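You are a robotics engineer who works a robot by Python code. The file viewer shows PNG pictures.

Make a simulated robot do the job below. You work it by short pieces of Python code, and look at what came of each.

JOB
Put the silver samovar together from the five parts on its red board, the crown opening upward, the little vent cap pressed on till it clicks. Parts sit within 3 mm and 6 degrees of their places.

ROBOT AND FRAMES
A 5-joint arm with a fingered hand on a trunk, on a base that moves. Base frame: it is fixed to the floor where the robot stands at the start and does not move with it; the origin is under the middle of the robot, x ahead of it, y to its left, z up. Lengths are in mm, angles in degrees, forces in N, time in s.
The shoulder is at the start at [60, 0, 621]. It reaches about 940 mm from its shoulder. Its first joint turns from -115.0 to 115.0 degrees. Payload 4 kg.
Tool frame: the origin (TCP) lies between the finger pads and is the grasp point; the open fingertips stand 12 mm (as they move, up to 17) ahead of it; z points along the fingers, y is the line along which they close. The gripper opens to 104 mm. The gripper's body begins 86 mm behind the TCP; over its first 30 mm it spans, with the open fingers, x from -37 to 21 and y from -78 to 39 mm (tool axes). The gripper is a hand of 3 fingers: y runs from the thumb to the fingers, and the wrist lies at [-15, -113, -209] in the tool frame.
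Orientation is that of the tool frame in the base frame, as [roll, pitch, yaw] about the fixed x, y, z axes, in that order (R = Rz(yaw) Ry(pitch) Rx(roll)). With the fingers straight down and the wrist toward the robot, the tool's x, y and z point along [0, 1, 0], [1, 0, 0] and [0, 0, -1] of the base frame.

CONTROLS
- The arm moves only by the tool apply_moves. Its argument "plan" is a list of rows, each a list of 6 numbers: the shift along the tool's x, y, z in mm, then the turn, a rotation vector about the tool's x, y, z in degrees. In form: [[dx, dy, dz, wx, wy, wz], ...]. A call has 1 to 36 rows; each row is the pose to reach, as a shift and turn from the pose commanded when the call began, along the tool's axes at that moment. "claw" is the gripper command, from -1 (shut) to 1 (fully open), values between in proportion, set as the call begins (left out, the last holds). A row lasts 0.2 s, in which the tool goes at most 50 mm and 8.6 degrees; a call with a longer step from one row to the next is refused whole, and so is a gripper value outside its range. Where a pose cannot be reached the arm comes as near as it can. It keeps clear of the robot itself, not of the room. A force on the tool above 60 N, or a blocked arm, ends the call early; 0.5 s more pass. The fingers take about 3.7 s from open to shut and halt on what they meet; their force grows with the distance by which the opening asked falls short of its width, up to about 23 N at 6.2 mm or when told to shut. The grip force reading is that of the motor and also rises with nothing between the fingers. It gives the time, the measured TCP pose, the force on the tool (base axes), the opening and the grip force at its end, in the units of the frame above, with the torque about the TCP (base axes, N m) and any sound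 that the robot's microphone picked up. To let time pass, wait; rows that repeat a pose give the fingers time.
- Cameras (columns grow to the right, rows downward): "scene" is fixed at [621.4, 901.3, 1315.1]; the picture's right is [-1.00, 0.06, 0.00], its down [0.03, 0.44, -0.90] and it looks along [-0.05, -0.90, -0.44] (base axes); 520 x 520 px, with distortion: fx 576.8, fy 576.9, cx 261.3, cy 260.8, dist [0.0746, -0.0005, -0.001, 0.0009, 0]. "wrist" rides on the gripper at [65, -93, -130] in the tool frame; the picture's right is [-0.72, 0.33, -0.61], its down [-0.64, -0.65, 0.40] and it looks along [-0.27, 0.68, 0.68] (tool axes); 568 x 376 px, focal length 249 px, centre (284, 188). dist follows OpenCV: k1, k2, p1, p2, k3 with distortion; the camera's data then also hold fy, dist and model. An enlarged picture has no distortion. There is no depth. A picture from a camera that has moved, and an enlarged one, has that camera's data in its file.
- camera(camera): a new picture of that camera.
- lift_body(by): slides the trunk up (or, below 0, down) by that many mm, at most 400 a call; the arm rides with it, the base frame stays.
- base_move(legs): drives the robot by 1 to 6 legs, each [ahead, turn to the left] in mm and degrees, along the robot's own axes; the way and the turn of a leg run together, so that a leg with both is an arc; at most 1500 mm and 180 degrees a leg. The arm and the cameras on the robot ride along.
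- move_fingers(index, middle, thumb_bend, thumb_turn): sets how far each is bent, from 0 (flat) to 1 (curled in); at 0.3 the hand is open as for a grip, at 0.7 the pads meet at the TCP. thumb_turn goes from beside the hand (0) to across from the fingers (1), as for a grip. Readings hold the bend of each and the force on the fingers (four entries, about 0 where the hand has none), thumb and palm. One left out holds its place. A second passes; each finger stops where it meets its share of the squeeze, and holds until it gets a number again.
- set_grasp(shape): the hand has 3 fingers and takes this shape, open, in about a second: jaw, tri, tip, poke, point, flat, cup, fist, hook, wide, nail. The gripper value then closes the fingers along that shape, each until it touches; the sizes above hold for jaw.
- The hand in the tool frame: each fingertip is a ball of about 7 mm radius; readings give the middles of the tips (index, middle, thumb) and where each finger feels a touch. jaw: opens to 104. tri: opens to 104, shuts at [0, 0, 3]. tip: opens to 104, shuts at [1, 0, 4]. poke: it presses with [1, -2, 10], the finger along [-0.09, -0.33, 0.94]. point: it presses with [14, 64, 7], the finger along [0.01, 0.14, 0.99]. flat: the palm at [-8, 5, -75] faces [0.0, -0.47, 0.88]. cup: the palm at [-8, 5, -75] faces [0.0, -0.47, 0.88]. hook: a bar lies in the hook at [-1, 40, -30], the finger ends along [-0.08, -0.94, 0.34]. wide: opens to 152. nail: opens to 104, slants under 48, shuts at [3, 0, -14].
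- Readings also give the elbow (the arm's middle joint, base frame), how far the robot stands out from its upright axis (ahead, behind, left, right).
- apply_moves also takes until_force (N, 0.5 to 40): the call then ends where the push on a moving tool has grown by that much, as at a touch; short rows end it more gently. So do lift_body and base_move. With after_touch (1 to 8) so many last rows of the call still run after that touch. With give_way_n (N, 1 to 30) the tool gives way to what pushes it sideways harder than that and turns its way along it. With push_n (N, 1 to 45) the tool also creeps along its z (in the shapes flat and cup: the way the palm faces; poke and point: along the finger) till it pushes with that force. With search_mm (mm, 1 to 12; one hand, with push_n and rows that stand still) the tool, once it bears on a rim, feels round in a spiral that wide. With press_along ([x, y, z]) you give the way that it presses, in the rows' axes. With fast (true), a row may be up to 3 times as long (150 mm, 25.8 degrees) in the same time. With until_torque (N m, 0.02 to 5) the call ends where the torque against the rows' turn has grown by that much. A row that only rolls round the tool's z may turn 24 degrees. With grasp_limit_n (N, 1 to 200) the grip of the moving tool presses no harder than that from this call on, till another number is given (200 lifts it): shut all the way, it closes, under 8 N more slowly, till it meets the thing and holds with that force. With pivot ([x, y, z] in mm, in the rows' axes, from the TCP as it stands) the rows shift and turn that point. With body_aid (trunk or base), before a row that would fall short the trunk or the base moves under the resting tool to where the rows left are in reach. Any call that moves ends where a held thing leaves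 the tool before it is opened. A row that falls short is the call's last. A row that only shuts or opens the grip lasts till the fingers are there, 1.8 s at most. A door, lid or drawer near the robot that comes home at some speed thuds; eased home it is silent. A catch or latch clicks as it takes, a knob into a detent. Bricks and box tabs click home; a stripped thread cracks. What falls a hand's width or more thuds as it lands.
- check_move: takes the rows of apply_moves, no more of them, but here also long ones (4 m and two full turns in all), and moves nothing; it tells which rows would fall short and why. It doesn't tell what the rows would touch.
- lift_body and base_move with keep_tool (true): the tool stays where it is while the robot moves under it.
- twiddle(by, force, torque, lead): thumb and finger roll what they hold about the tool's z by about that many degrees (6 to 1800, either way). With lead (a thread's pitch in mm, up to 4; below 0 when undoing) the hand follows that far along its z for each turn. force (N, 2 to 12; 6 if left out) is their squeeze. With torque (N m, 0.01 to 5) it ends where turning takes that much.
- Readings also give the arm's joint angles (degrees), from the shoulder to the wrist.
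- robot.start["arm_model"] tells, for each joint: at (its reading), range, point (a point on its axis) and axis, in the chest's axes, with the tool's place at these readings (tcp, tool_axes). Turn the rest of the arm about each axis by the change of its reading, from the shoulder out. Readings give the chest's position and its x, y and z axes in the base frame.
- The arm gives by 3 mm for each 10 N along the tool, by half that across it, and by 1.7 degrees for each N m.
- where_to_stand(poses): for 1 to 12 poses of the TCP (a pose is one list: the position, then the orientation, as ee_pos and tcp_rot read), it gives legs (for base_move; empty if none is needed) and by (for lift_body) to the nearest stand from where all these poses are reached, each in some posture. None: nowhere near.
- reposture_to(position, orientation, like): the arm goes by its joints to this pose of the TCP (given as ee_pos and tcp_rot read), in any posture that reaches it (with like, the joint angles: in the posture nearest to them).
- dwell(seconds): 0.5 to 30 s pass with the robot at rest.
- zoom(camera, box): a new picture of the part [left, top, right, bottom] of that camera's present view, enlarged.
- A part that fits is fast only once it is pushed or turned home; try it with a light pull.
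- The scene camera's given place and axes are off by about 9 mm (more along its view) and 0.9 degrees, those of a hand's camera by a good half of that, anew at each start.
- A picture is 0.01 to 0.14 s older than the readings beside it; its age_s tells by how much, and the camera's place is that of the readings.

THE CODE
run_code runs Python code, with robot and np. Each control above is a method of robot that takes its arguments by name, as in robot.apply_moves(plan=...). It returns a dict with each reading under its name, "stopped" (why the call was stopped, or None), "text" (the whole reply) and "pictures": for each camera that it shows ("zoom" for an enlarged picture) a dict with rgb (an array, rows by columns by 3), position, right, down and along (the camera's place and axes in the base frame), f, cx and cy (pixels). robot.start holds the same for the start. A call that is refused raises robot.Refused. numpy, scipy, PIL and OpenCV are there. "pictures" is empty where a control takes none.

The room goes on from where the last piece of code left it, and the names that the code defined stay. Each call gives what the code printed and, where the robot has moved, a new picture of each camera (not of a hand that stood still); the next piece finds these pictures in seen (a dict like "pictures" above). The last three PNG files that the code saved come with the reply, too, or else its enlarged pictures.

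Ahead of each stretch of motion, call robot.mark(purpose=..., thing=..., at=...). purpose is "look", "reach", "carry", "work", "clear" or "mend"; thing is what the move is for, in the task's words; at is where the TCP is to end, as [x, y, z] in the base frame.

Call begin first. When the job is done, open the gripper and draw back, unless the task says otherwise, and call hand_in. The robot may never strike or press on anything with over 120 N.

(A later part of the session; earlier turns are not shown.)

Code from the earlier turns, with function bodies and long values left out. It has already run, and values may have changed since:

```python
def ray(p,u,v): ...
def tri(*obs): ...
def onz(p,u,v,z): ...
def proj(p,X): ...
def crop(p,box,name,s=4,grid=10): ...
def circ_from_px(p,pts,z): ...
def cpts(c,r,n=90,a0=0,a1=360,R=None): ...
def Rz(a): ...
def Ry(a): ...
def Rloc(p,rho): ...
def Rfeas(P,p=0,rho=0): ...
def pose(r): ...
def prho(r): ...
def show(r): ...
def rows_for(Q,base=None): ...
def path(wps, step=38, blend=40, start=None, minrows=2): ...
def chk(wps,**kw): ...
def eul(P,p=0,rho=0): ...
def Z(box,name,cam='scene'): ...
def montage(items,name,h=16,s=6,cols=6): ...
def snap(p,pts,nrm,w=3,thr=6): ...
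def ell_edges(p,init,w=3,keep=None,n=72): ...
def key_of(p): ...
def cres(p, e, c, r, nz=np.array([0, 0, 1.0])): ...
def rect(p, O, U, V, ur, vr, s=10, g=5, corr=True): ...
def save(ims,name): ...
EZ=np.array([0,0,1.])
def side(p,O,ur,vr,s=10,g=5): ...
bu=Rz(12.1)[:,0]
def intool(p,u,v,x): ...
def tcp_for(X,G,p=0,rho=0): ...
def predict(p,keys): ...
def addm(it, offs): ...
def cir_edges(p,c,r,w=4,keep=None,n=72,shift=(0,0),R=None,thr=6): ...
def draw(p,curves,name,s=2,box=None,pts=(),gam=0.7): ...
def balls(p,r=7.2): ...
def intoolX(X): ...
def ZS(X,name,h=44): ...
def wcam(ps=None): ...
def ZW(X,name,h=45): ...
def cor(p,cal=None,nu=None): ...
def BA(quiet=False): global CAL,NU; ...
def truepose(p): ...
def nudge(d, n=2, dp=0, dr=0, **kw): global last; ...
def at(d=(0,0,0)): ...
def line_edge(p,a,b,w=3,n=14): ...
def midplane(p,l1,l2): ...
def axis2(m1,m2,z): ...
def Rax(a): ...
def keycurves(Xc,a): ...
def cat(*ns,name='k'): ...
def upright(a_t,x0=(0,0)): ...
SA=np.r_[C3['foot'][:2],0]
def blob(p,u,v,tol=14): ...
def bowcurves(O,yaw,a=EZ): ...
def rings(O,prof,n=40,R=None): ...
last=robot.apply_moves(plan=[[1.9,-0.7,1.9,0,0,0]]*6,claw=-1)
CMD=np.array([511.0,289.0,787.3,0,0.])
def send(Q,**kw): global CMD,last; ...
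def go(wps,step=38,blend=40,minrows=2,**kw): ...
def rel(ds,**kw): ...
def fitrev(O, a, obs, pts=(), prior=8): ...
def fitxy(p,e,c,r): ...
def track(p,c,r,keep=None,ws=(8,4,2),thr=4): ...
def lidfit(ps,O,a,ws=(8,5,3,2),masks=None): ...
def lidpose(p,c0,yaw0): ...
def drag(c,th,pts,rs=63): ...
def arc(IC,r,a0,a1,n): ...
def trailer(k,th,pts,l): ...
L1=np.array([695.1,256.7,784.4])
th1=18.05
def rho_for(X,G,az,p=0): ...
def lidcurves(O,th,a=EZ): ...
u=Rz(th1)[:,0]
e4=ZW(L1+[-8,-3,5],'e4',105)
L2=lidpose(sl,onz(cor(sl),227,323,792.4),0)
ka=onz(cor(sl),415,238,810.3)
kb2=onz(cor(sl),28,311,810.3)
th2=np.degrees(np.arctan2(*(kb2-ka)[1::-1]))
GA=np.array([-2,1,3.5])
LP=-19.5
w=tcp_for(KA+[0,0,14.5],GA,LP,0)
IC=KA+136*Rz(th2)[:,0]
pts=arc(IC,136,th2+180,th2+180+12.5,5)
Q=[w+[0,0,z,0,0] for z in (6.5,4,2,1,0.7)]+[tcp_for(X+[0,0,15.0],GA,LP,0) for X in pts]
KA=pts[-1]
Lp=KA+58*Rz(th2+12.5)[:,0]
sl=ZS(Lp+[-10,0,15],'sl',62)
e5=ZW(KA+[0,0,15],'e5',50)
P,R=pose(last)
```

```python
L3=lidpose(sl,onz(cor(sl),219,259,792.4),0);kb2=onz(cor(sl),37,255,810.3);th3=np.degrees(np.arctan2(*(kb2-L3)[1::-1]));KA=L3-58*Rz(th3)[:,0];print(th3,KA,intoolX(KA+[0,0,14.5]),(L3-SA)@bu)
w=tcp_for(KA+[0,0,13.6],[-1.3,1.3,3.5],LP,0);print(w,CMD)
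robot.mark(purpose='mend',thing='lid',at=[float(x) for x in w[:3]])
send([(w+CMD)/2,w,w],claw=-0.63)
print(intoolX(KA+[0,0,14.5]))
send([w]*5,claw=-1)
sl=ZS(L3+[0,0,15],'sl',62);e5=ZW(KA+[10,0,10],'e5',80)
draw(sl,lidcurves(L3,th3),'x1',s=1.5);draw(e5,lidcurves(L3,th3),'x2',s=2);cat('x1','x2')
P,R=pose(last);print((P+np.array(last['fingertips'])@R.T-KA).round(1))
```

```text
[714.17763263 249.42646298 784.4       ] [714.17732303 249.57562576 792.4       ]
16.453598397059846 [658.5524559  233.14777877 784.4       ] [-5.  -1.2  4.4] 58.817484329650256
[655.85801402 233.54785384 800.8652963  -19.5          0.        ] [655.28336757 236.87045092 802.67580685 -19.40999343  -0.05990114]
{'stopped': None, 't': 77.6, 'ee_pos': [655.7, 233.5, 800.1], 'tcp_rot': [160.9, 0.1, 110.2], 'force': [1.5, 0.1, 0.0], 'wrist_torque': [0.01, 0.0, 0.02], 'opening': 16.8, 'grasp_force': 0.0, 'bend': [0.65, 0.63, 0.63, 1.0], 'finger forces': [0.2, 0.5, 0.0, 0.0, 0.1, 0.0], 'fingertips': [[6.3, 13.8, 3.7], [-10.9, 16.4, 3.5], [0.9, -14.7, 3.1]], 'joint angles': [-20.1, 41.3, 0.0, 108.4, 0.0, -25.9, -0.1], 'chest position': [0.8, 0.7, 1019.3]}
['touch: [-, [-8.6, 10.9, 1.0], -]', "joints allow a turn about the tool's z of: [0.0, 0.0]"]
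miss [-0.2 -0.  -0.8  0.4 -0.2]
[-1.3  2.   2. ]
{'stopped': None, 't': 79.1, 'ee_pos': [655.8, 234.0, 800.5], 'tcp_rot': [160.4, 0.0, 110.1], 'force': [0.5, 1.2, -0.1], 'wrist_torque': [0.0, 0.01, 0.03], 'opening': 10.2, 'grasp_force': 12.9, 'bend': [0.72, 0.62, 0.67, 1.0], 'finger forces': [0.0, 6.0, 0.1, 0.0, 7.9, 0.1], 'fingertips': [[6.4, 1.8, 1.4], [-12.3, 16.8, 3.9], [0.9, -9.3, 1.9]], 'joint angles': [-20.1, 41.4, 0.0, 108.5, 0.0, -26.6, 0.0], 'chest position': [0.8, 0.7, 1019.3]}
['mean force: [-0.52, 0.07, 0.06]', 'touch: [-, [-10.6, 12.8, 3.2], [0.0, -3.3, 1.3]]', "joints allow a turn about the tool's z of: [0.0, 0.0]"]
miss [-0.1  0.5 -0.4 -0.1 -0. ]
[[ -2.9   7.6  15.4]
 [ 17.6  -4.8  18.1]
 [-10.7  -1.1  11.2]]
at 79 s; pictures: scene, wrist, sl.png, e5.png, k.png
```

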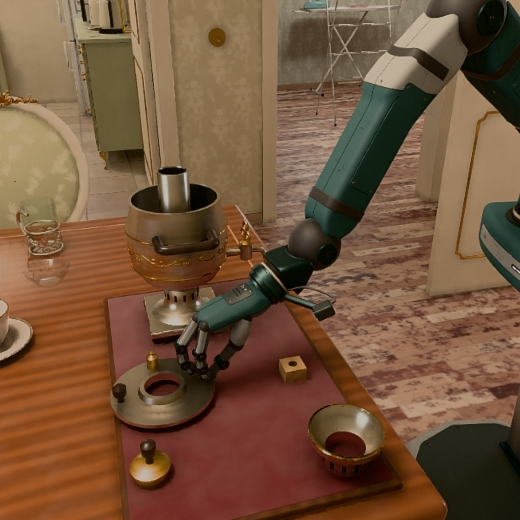

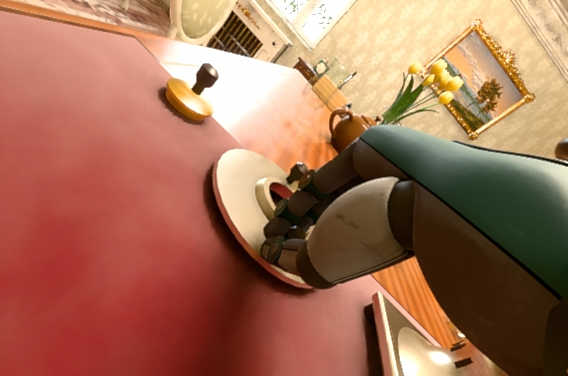

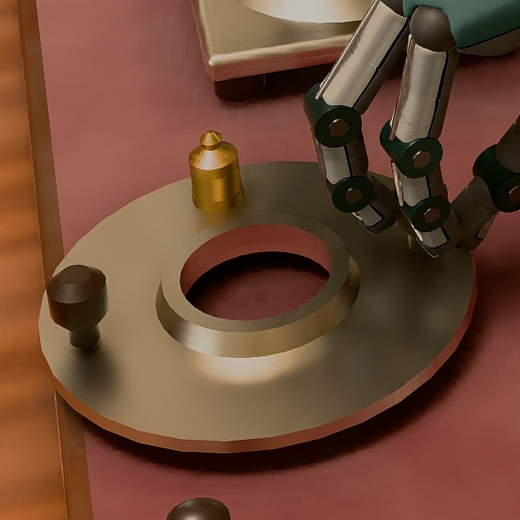

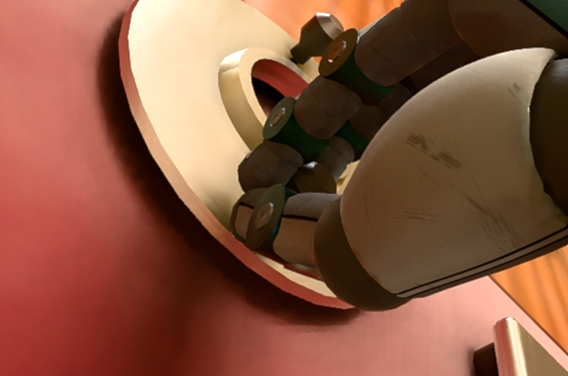

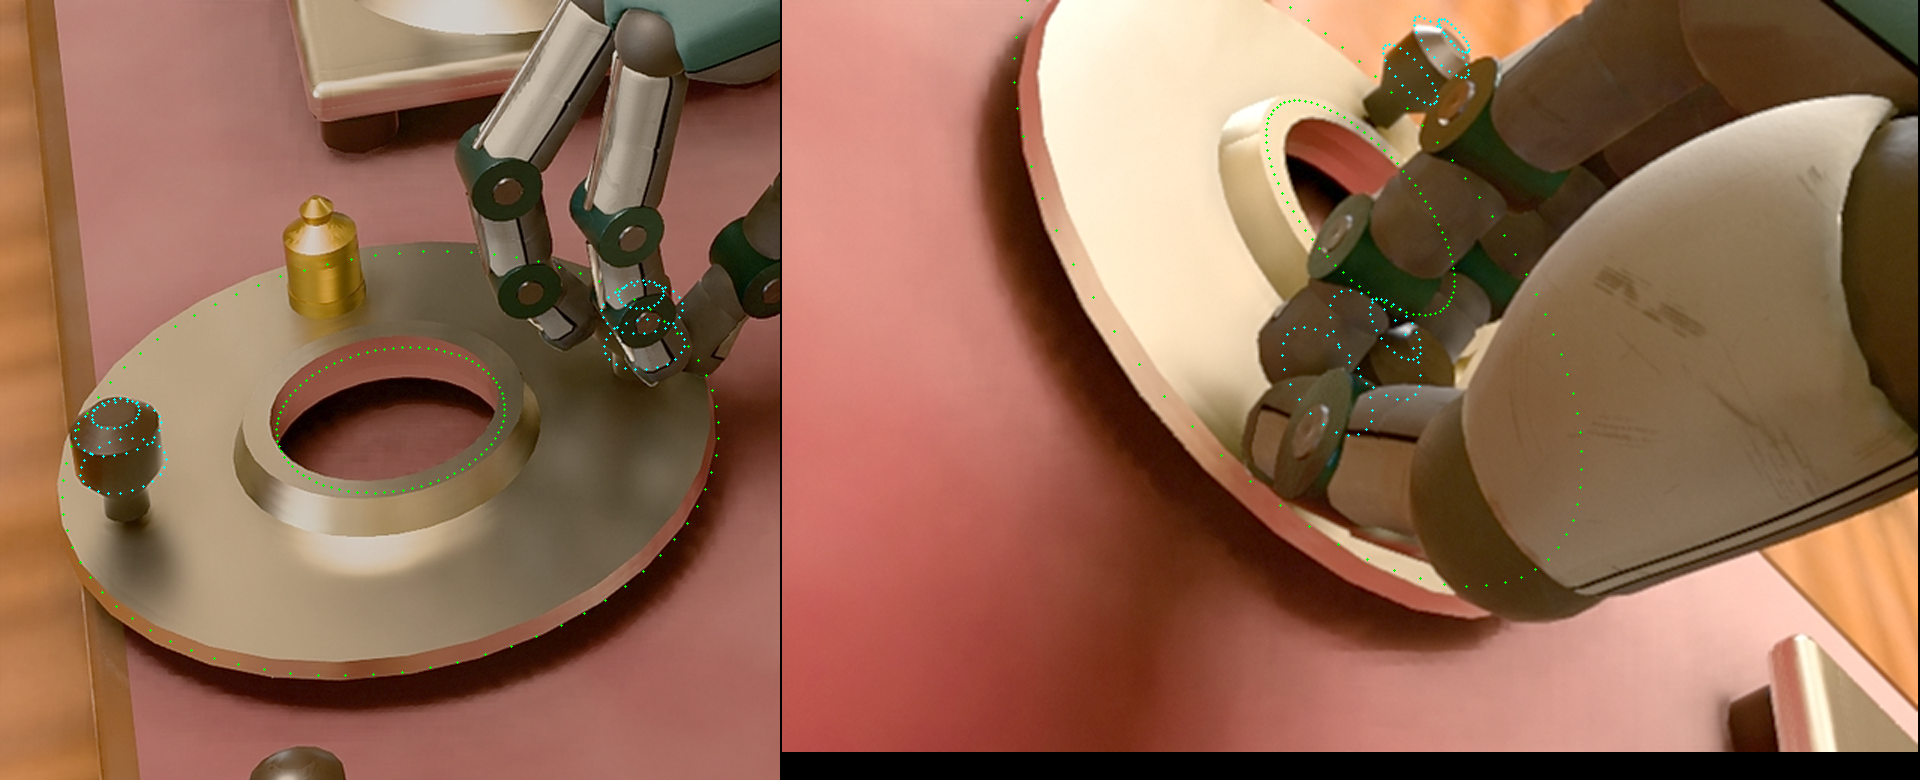

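```python
robot.mark(purpose='mend',thing='lid',at=at([1,-5,1]))
Rr=pose(last)[1]
rel([[0,0,0]]*2+[[0,0,1],Rr@[-2.5,1,0]+[0,0,2],Rr@[-5,2,0]+[0,0,2]],claw=-0.44)
sl=ZS(L3+[-5,0,15],'sl',58);e5=ZW(KA+[0,0,12],'e5',50)
L3=lidpose(sl,L3+[1.5,-3.5,0],0)
draw(sl,lidcurves(L3,th3+3)+balls(sl),'x1',s=1.5);draw(e5,lidcurves(L3,th3+3)+balls(e5),'x2',s=2);cat('x1','x2')
```

```text
{'stopped': None, 't': 81.2, 'ee_pos': [658.8, 228.9, 803.0], 'tcp_rot': [160.4, -0.1, 109.6], 'force': [0.7, 0.1, -0.1], 'wrist_torque': [0.0, 0.04, -0.01], 'opening': 29.0, 'grasp_force': 0.0, 'bend': [0.59, 0.58, 0.58, 1.0], 'finger forces': [0.0, 0.1, 0.1, 0.0, 0.0, 0.1], 'fingertips': [[5.9, 20.7, 3.7], [-10.6, 21.4, 4.0], [0.7, -21.7, 3.4]], 'joint angles': [-19.6, 41.4, 0.0, 108.2, 0.0, -26.1, 0.0], 'chest position': [0.8, 0.6, 1019.3]}
["joints allow a turn about the tool's z of: [0.0, 0.0]"]
miss [-0.5 -0.7 -0.4 -0.1  0.1]
[715.81684513 244.63947702 784.4       ] [715.80947988 244.79967222 792.4       ]
at 81 s; pictures: scene, wrist, sl.png, e5.png, k.png
```

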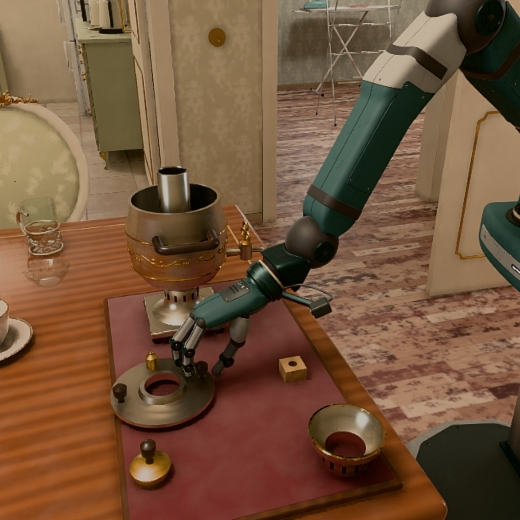

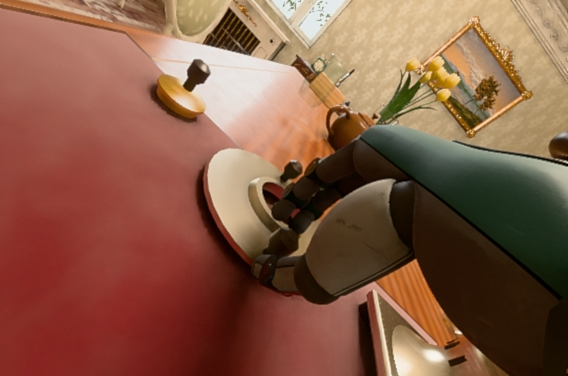

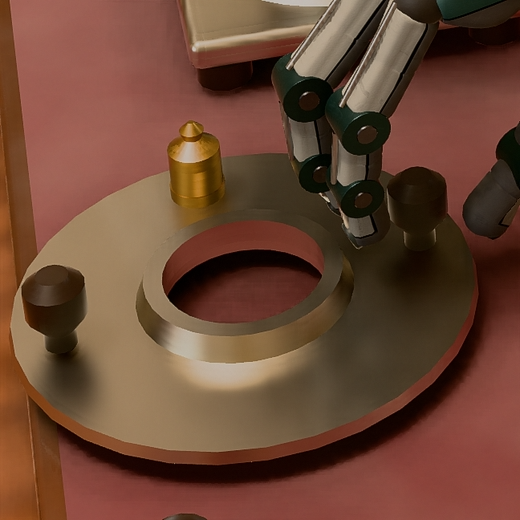

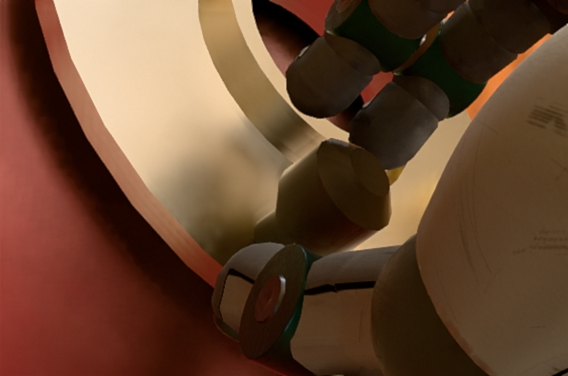

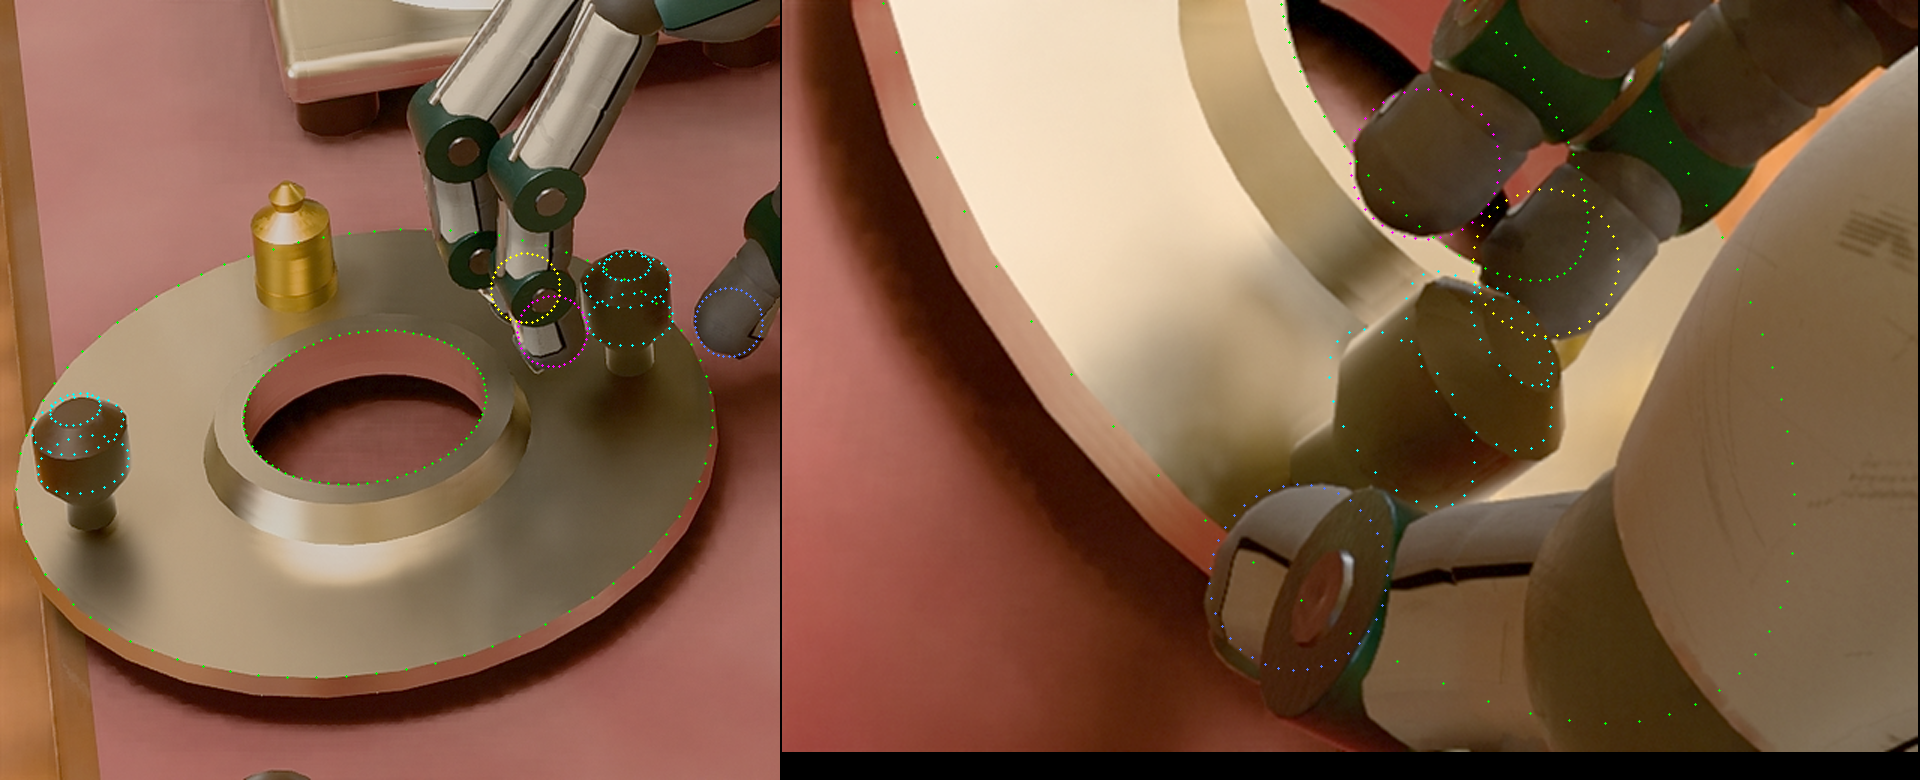

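```python
th3=19.8;KA=L3-58*Rz(th3)[:,0];print(intoolX(KA+[0,0,14.5]))
w=tcp_for(KA+[0,0,14.2],[-0.8,1.5,3.5],LP,0);print(w,CMD)
robot.mark(purpose='mend',thing='lid',at=[float(x) for x in w[:3]])
send([(w+CMD)/2,w])
print(intoolX(KA+[0,0,14.5]))
sl=ZS(KA+[10,0,15],'sl',44);e5=ZW(KA+[0,0,12],'e5',50)
draw(sl,lidcurves(L3,th3)+balls(sl),'x1',s=1.5);draw(e5,lidcurves(L3,th3)+balls(e5),'x2',s=2);cat('x1','x2')
```

```text
[-4.4 -0.4  4.2]
[658.53675595 225.05619209 801.39853493 -19.5          0.        ] [659.16978884 229.41486455 803.29862739 -19.55100626   0.01995488]
{'stopped': None, 't': 81.9, 'ee_pos': [658.9, 225.5, 801.1], 'tcp_rot': [160.4, 0.1, 109.3], 'force': [0.6, -0.1, -0.4], 'wrist_torque': [0.02, -0.02, 0.0], 'opening': 29.0, 'grasp_force': 0.0, 'bend': [0.59, 0.58, 0.58, 1.0], 'finger forces': [0.0, 0.0, 0.0, 0.0, 0.1, 0.0], 'fingertips': [[5.9, 20.7, 3.7], [-10.6, 21.4, 4.0], [0.7, -21.7, 3.4]], 'joint angles': [-19.3, 41.4, 0.0, 108.5, 0.0, -26.5, -0.2], 'chest position': [0.7, 0.6, 1019.3]}
["joints allow a turn about the tool's z of: [0.0, 0.0]"]
miss [ 0.4  0.4 -0.3 -0.1 -0.1]
[-1.1  1.2  2.8]
at 82 s; pictures: scene, wrist, sl.png, e5.png, k.png
```

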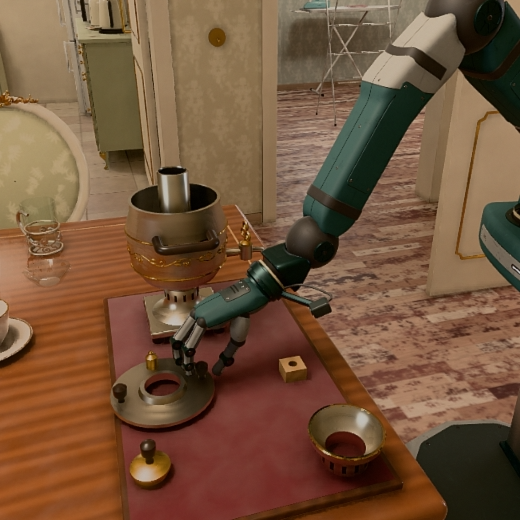

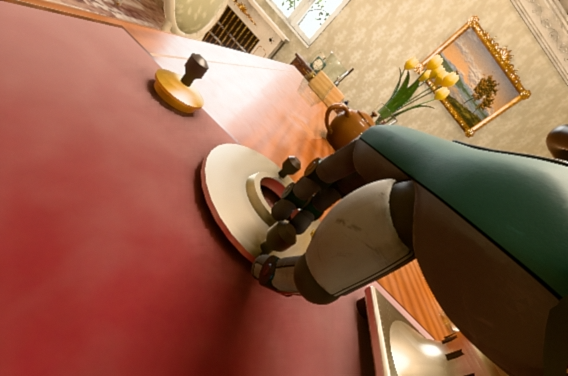

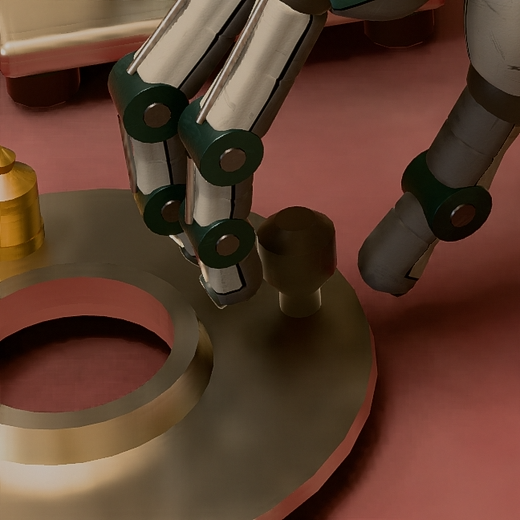

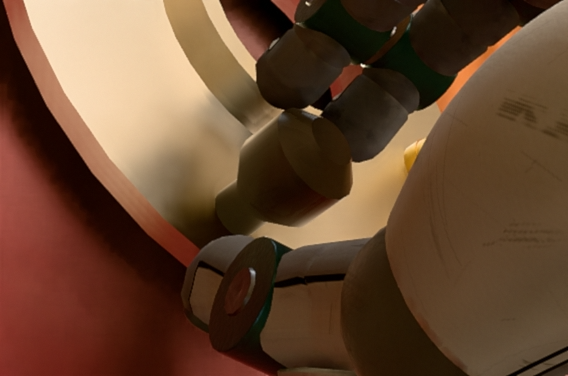

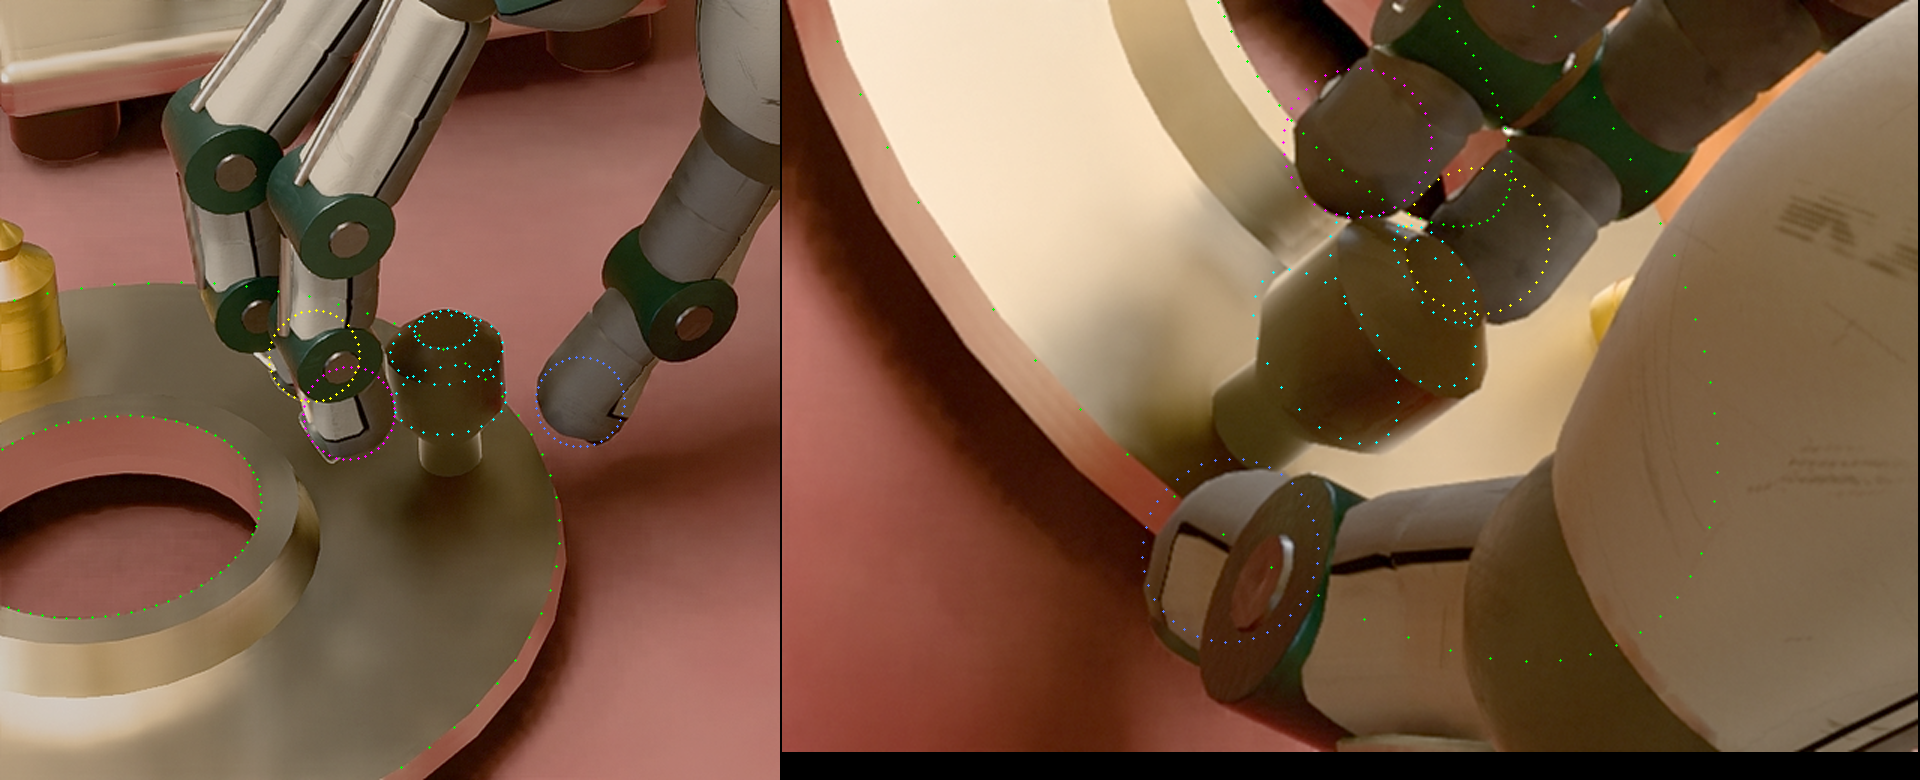

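```python
robot.mark(purpose='reach',thing='lid',at=at())
rel([[0,0,0]]*7,claw=-1)
sl=ZS(L3+[-5,0,15],'sl',58);e5=ZW(KA+[10,0,10],'e5',80)
draw(sl,lidcurves(L3,th3),'x1',s=1.5);draw(e5,lidcurves(L3,th3),'x2',s=2);cat('x1','x2')
P,R=pose(last);print((P+np.array(last['fingertips'])@R.T-KA).round(1))
```

```text
{'stopped': None, 't': 84.2, 'ee_pos': [658.5, 224.0, 799.3], 'tcp_rot': [160.5, 0.2, 109.3], 'force': [0.3, 1.3, 0.4], 'wrist_torque': [-0.01, 0.09, -0.01], 'opening': 10.4, 'grasp_force': 16.3, 'bend': [0.66, 0.68, 0.65, 1.0], 'finger forces': [9.3, 5.2, 0.0, 0.1, 16.9, 0.1], 'fingertips': [[6.3, 12.1, 4.2], [-12.1, 10.0, 4.2], [0.9, -14.6, 3.4]], 'joint angles': [-19.2, 41.5, 0.0, 108.5, 0.0, -26.4, -0.2], 'chest position': [0.8, 0.6, 1019.3]}
['mean force: [0.19, -0.07, -0.04]', 'touch: [[4.5, 9.0, 3.3], [-7.0, 7.6, 3.2], [-0.3, -11.5, 3.6]]', "joints allow a turn about the tool's z of: [0.0, 0.0]"]
miss [-0.1 -1.2 -2.   0.  -0.2]
[[  7.3   9.   15. ]
 [ 11.5  -9.   14.3]
 [-14.9  -4.5   6.8]]
at 84 s; pictures: scene, wrist, sl.png, e5.png, k.png
```

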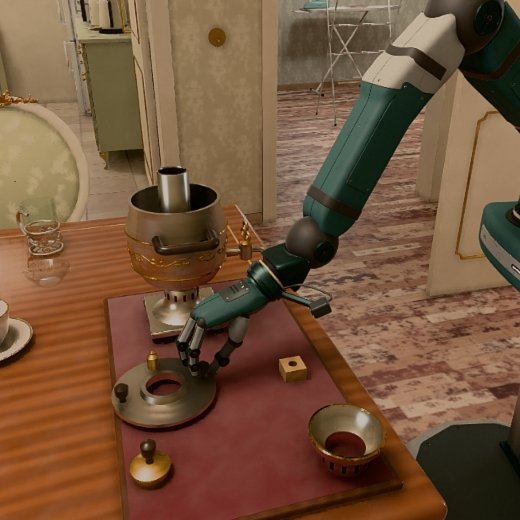

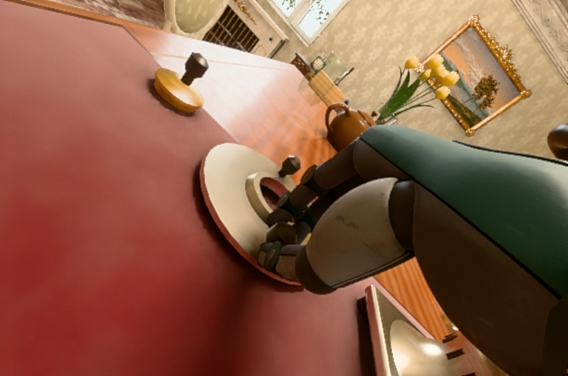

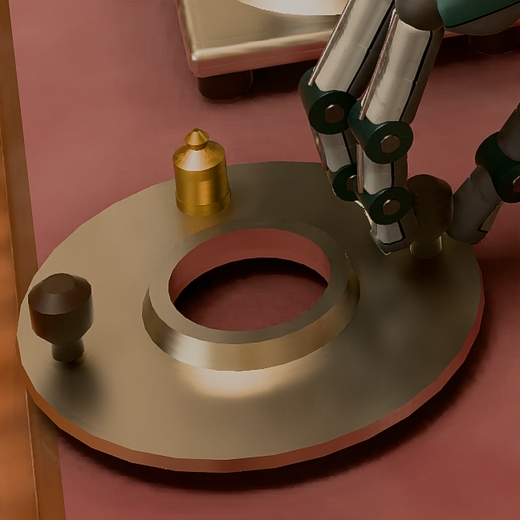

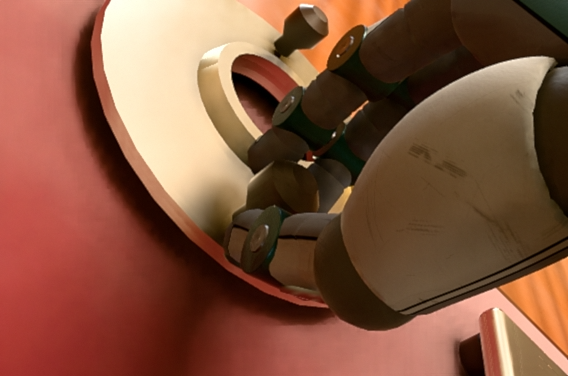

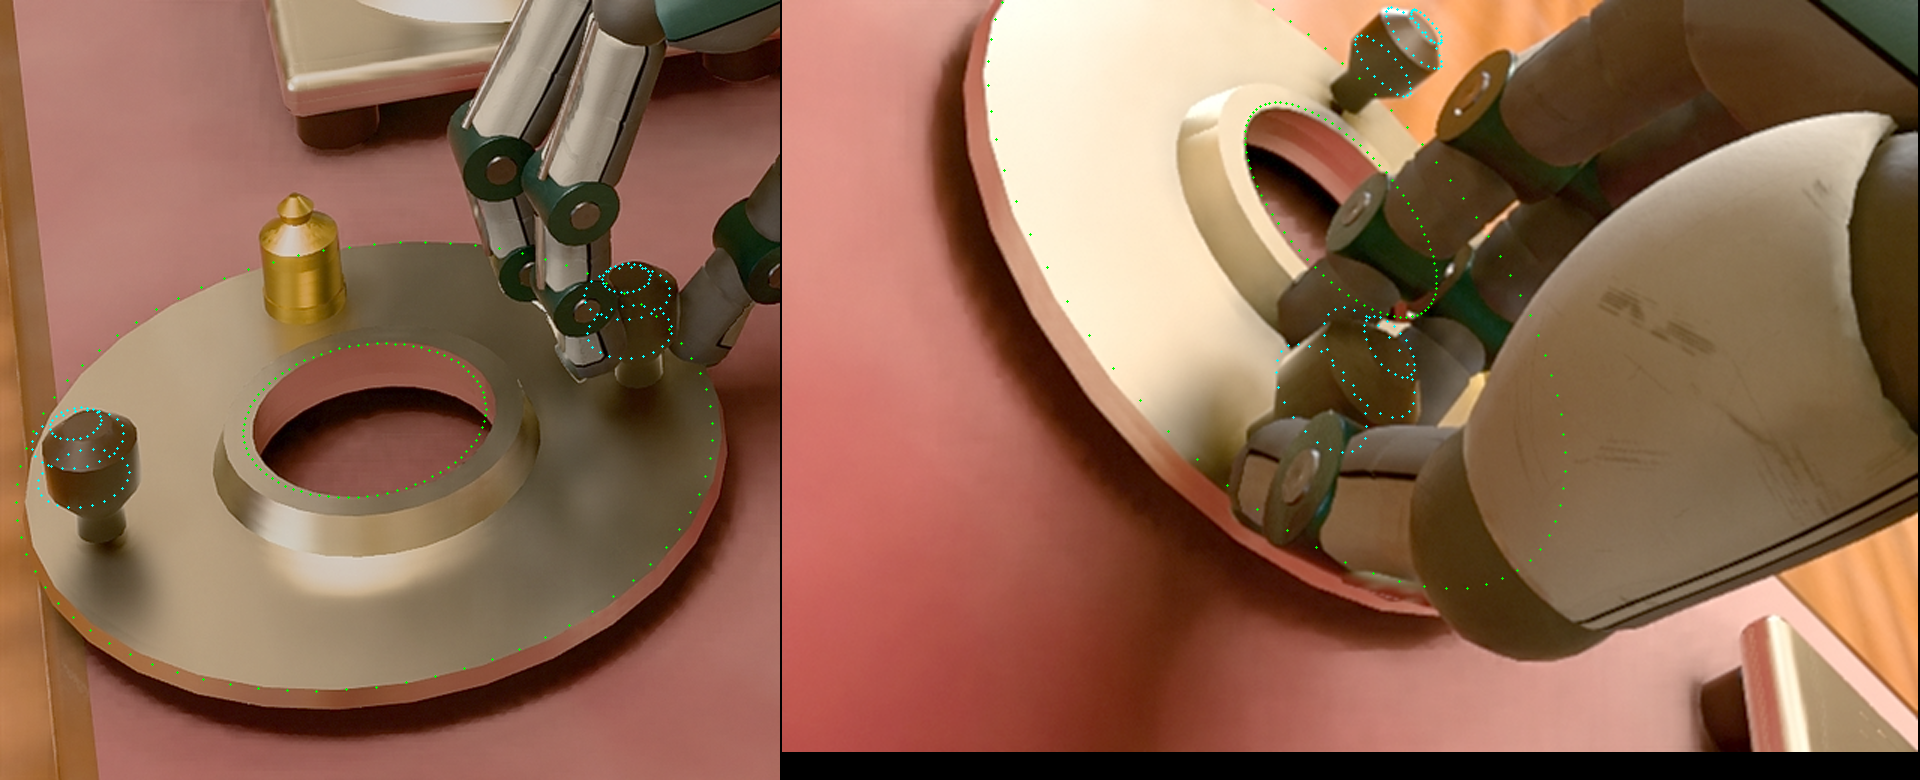

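```python
robot.mark(purpose='carry',thing='lid',at=at([-5,3,18]))
rel([[0,0,1.5],[0,0,5],[-1,0.5,10],[-3,2,15],[-5,3,18]])
P,R=pose(last)
Lp=L3+[-2,0,0]+(P-[658.5,224,800])
sl=ZS(Lp+[-5,0,10],'sl',62);e6=ZW(Lp+[-30,0,0],'e6',85)
draw(sl,lidcurves(Lp,th3),'x1',s=1.5);draw(e6,lidcurves(Lp,th3),'x2',s=2);cat('x1','x2')
```

```text
{'stopped': None, 't': 85.7, 'ee_pos': [653.0, 228.4, 818.7], 'tcp_rot': [160.6, -0.1, 109.7], 'force': [0.0, 0.0, -1.7], 'wrist_torque': [-0.04, 0.08, 0.0], 'opening': 10.2, 'grasp_force': 23.5, 'bend': [0.67, 0.68, 0.65, 1.0], 'finger forces': [14.8, 8.3, 0.0, 0.0, 30.2, 0.1], 'fingertips': [[9.1, 10.4, 4.2], [-10.9, 9.7, 4.7], [-2.9, -10.8, 1.5]], 'joint angles': [-19.7, 38.5, 0.0, 109.8, 0.0, -24.8, 0.0], 'chest position': [1.0, 0.7, 1019.3]}
['touch: [[5.9, 9.2, 2.2], [-7.9, 7.7, 3.3], [-0.8, -9.1, 3.9]]', "joints allow a turn about the tool's z of: [0.0, 0.0]"]
miss [-0.6  0.6 -0.   0.1  0.2]
at 86 s; pictures: scene, wrist, sl.png, e6.png, k.png
```

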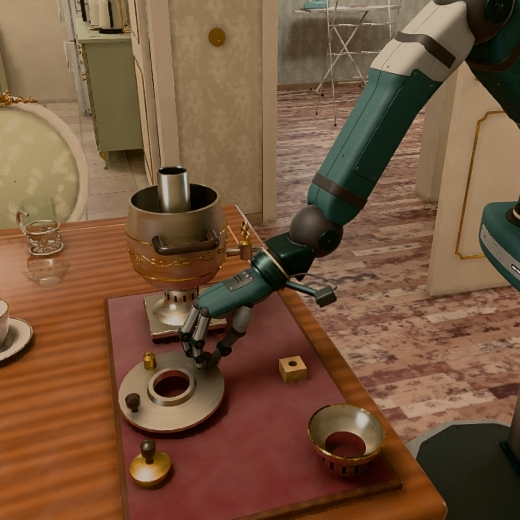

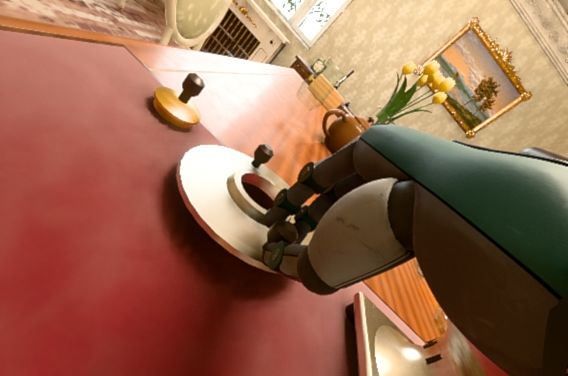

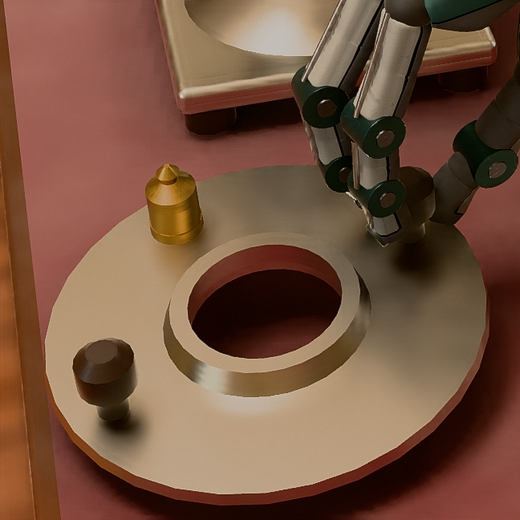

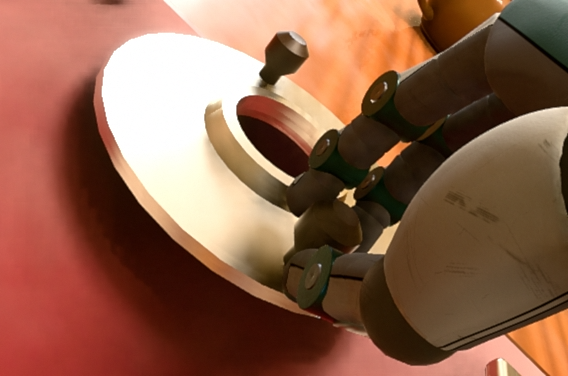

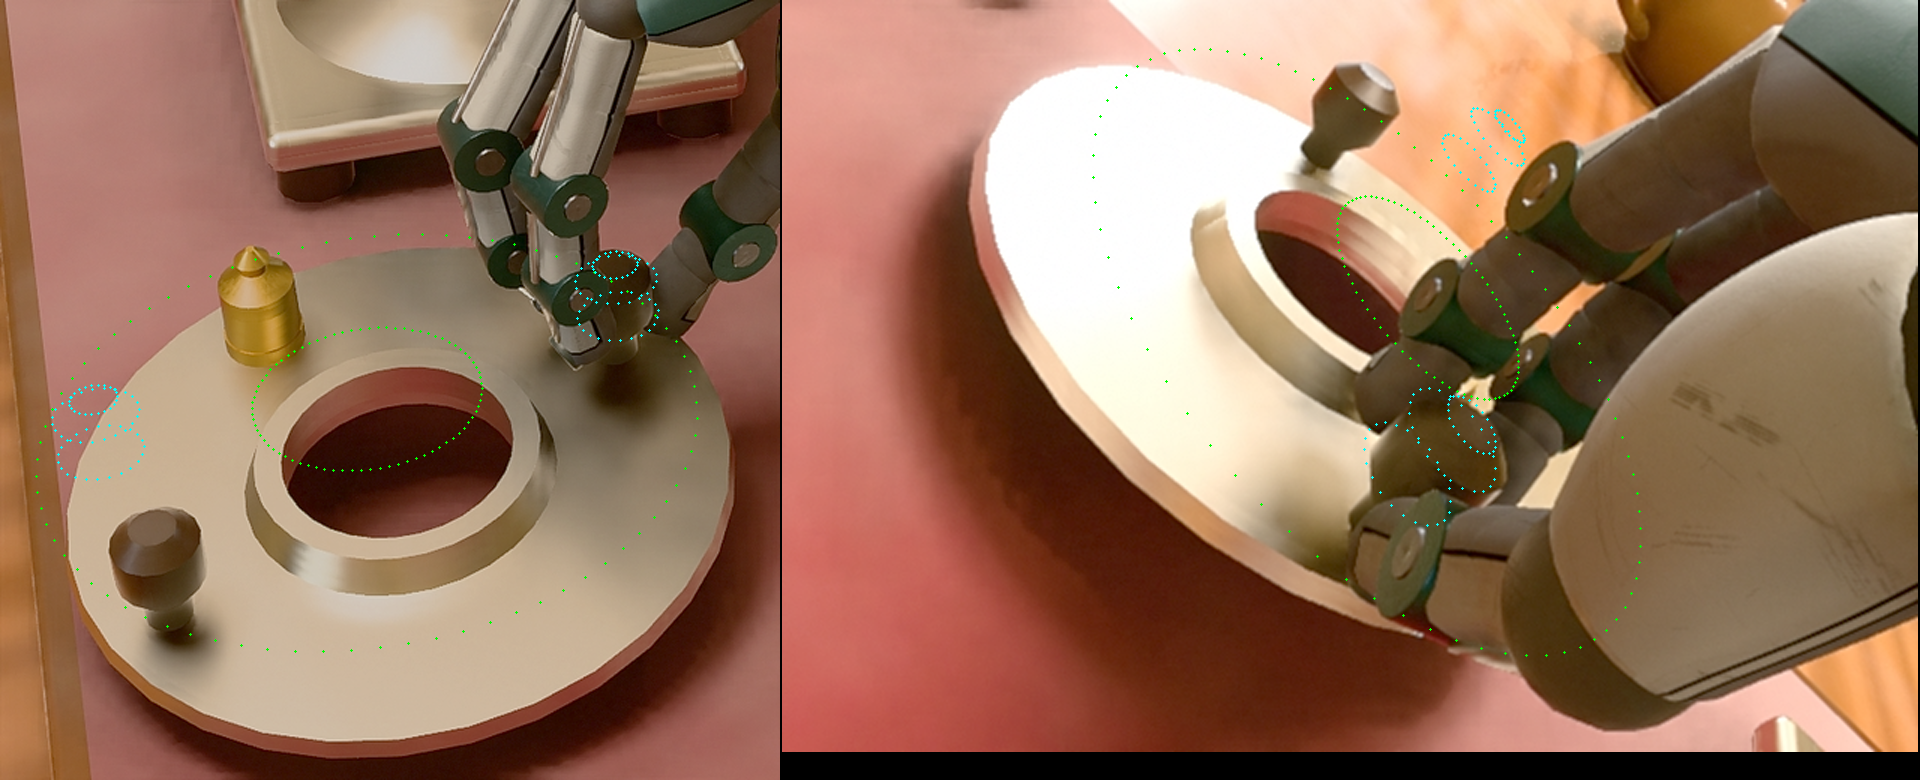

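```python
o_s=ell_edges(sl,[(45,345),(70,260),(130,203),(230,169),(300,165),(470,240),(486,310),(450,400),(370,467),(250,494),(140,468),(70,410)],keep=lambda u,v:not(u>315 and v<230) and not(140<u<205 and v<220))
h_s=ell_edges(sl,[(188,305),(215,263),(275,245),(325,260),(342,295),(315,340),(255,358),(205,340)])
o_w=ell_edges(e6,[(103,90),(115,52),(155,33),(230,50),(310,95),(120,145),(170,215),(225,262),(275,291)],keep=lambda u,v:u<255 or (u<280 and v>200) or (300<u<335 and v<130))
h_w=ell_edges(e6,[(237,110),(245,98),(262,95),(290,108),(312,128),(245,132),(265,156),(290,175)],keep=lambda u,v:u<295)
Ln,a,e=fitrev(Lp+[-10,15,-6],EZ,[(sl,o_s,71.7,0),(sl,h_s,24.9,8),(e6,o_w,71.7,0),(e6,h_w,24.9,8)]);print(Ln,np.degrees(a[:2]),e)
kb2=tri((cor(sl),101,350),(cor(e6),298,41))[0];print(kb2,np.degrees(np.arctan2(*(kb2-26*a-Ln)[1::-1])))
print('lowest point of spigot',cpts(Ln-12*a,64.5,R=Rax(a))[:,2].min())
P,R=pose(last);lA=R.T@a;lC=R.T@(Ln-P);print(lA,lC,upright(lA,(-25,0)))
def still(p):
    return p['rgb'].astype(float)
e7=ZW(Lp+[-30,0,0],'e7',85);Ln2,a2=lidfit([sl,e7],Ln,a,ws=(2,2))
```

```text
[701.28724393 259.37021159 797.26236333] [1.08529236 7.70407027] 0.2576493207105137
[748.5 295.6 816.5] 35.016380438190076
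lowest point of spigot 776.616680248992
[ 0.12193519  0.38858792 -0.91330785] [12.84270568 45.59881733 38.80975352] [-23.2944146    8.06928461]
[701.28 259.34 797.21] [1.2  7.56] 0.28 [103, 60, 75, 38]
at 86 s; pictures: e7.png
```

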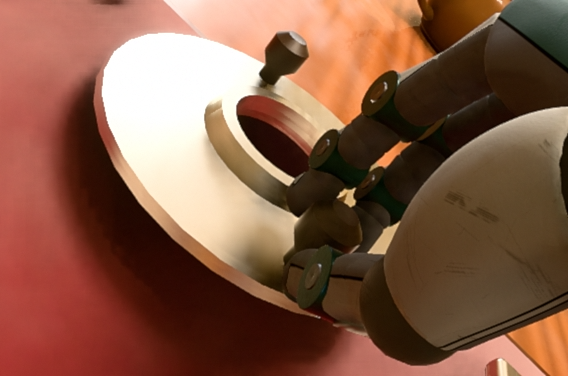

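```python
pr=upright(lA,(-25,0))
w=tcp_for([694,260,825],lC,*pr);print(w)
robot.mark(purpose='carry',thing='lid',at=[float(x) for x in w[:3]])
go([w],step=12)
def lidtrack(tag,ws=(8,5,3,2),hs=62,hw=85):
    global lA,lC,sl,ew
    P,R=pose(last);O=P+R@lC;a=R@lA
    sl=ZS(O+[-5,0,0],'sl'+tag,hs);ew=ZW(O+[-30,0,0],'ew'+tag,hw)
    O,a=lidfit([sl,ew],O,a,ws);nA=R.T@a;nC=R.T@(O-P)
    print('in-hand change',(nC-lC).round(2),np.degrees(nA-lA).round(2))
    draw(sl,rings(O,[(71.7,0),(24.9,8)],80,Rax(a)),'x1',s=1.5);draw(ew,rings(O,[(71.7,0),(24.9,8)],80,Rax(a)),'x2',s=2);cat('x1','x2')
    return O,a,nA,nC
Ln,a,nA,nC=lidtrack('1')
```

```text
[643.02312618 230.15719185 841.1601156  -23.2944146    8.06928461]
{'stopped': None, 't': 87.6, 'ee_pos': [641.6, 230.6, 841.5], 'tcp_rot': [157.0, -7.0, 105.8], 'force': [-0.9, 0.0, -1.9], 'wrist_torque': [-0.05, 0.09, -0.03], 'opening': 9.3, 'grasp_force': 23.0, 'bend': [0.66, 0.7, 0.65, 1.0], 'finger forces': [17.1, 6.3, 0.0, 0.0, 30.9, 0.1], 'fingertips': [[10.2, 12.6, 3.4], [-12.2, 8.3, 2.3], [-0.8, -11.2, 2.0]], 'joint angles': [-19.8, 35.3, 0.0, 114.5, 0.0, -30.1, 8.1], 'chest position': [0.9, 0.7, 1019.3]}
['touch: [[7.8, 9.3, 2.9], [-9.2, 6.0, 1.9], [1.1, -8.8, 4.5]]', "joints allow a turn about the tool's z of: [0.0, 0.0]"]
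miss [-1.4  0.4  0.3  0.  -0. ]
[693.95 258.46 822.57] [ 1.9  -0.32] 0.43 [93, 60, 53, 27]
in-hand change [-2.69 -0.19  2.54] [-0.83  1.58  0.6 ]
at 88 s; pictures: scene, wrist, sl1.png, ew1.png, k.png
```

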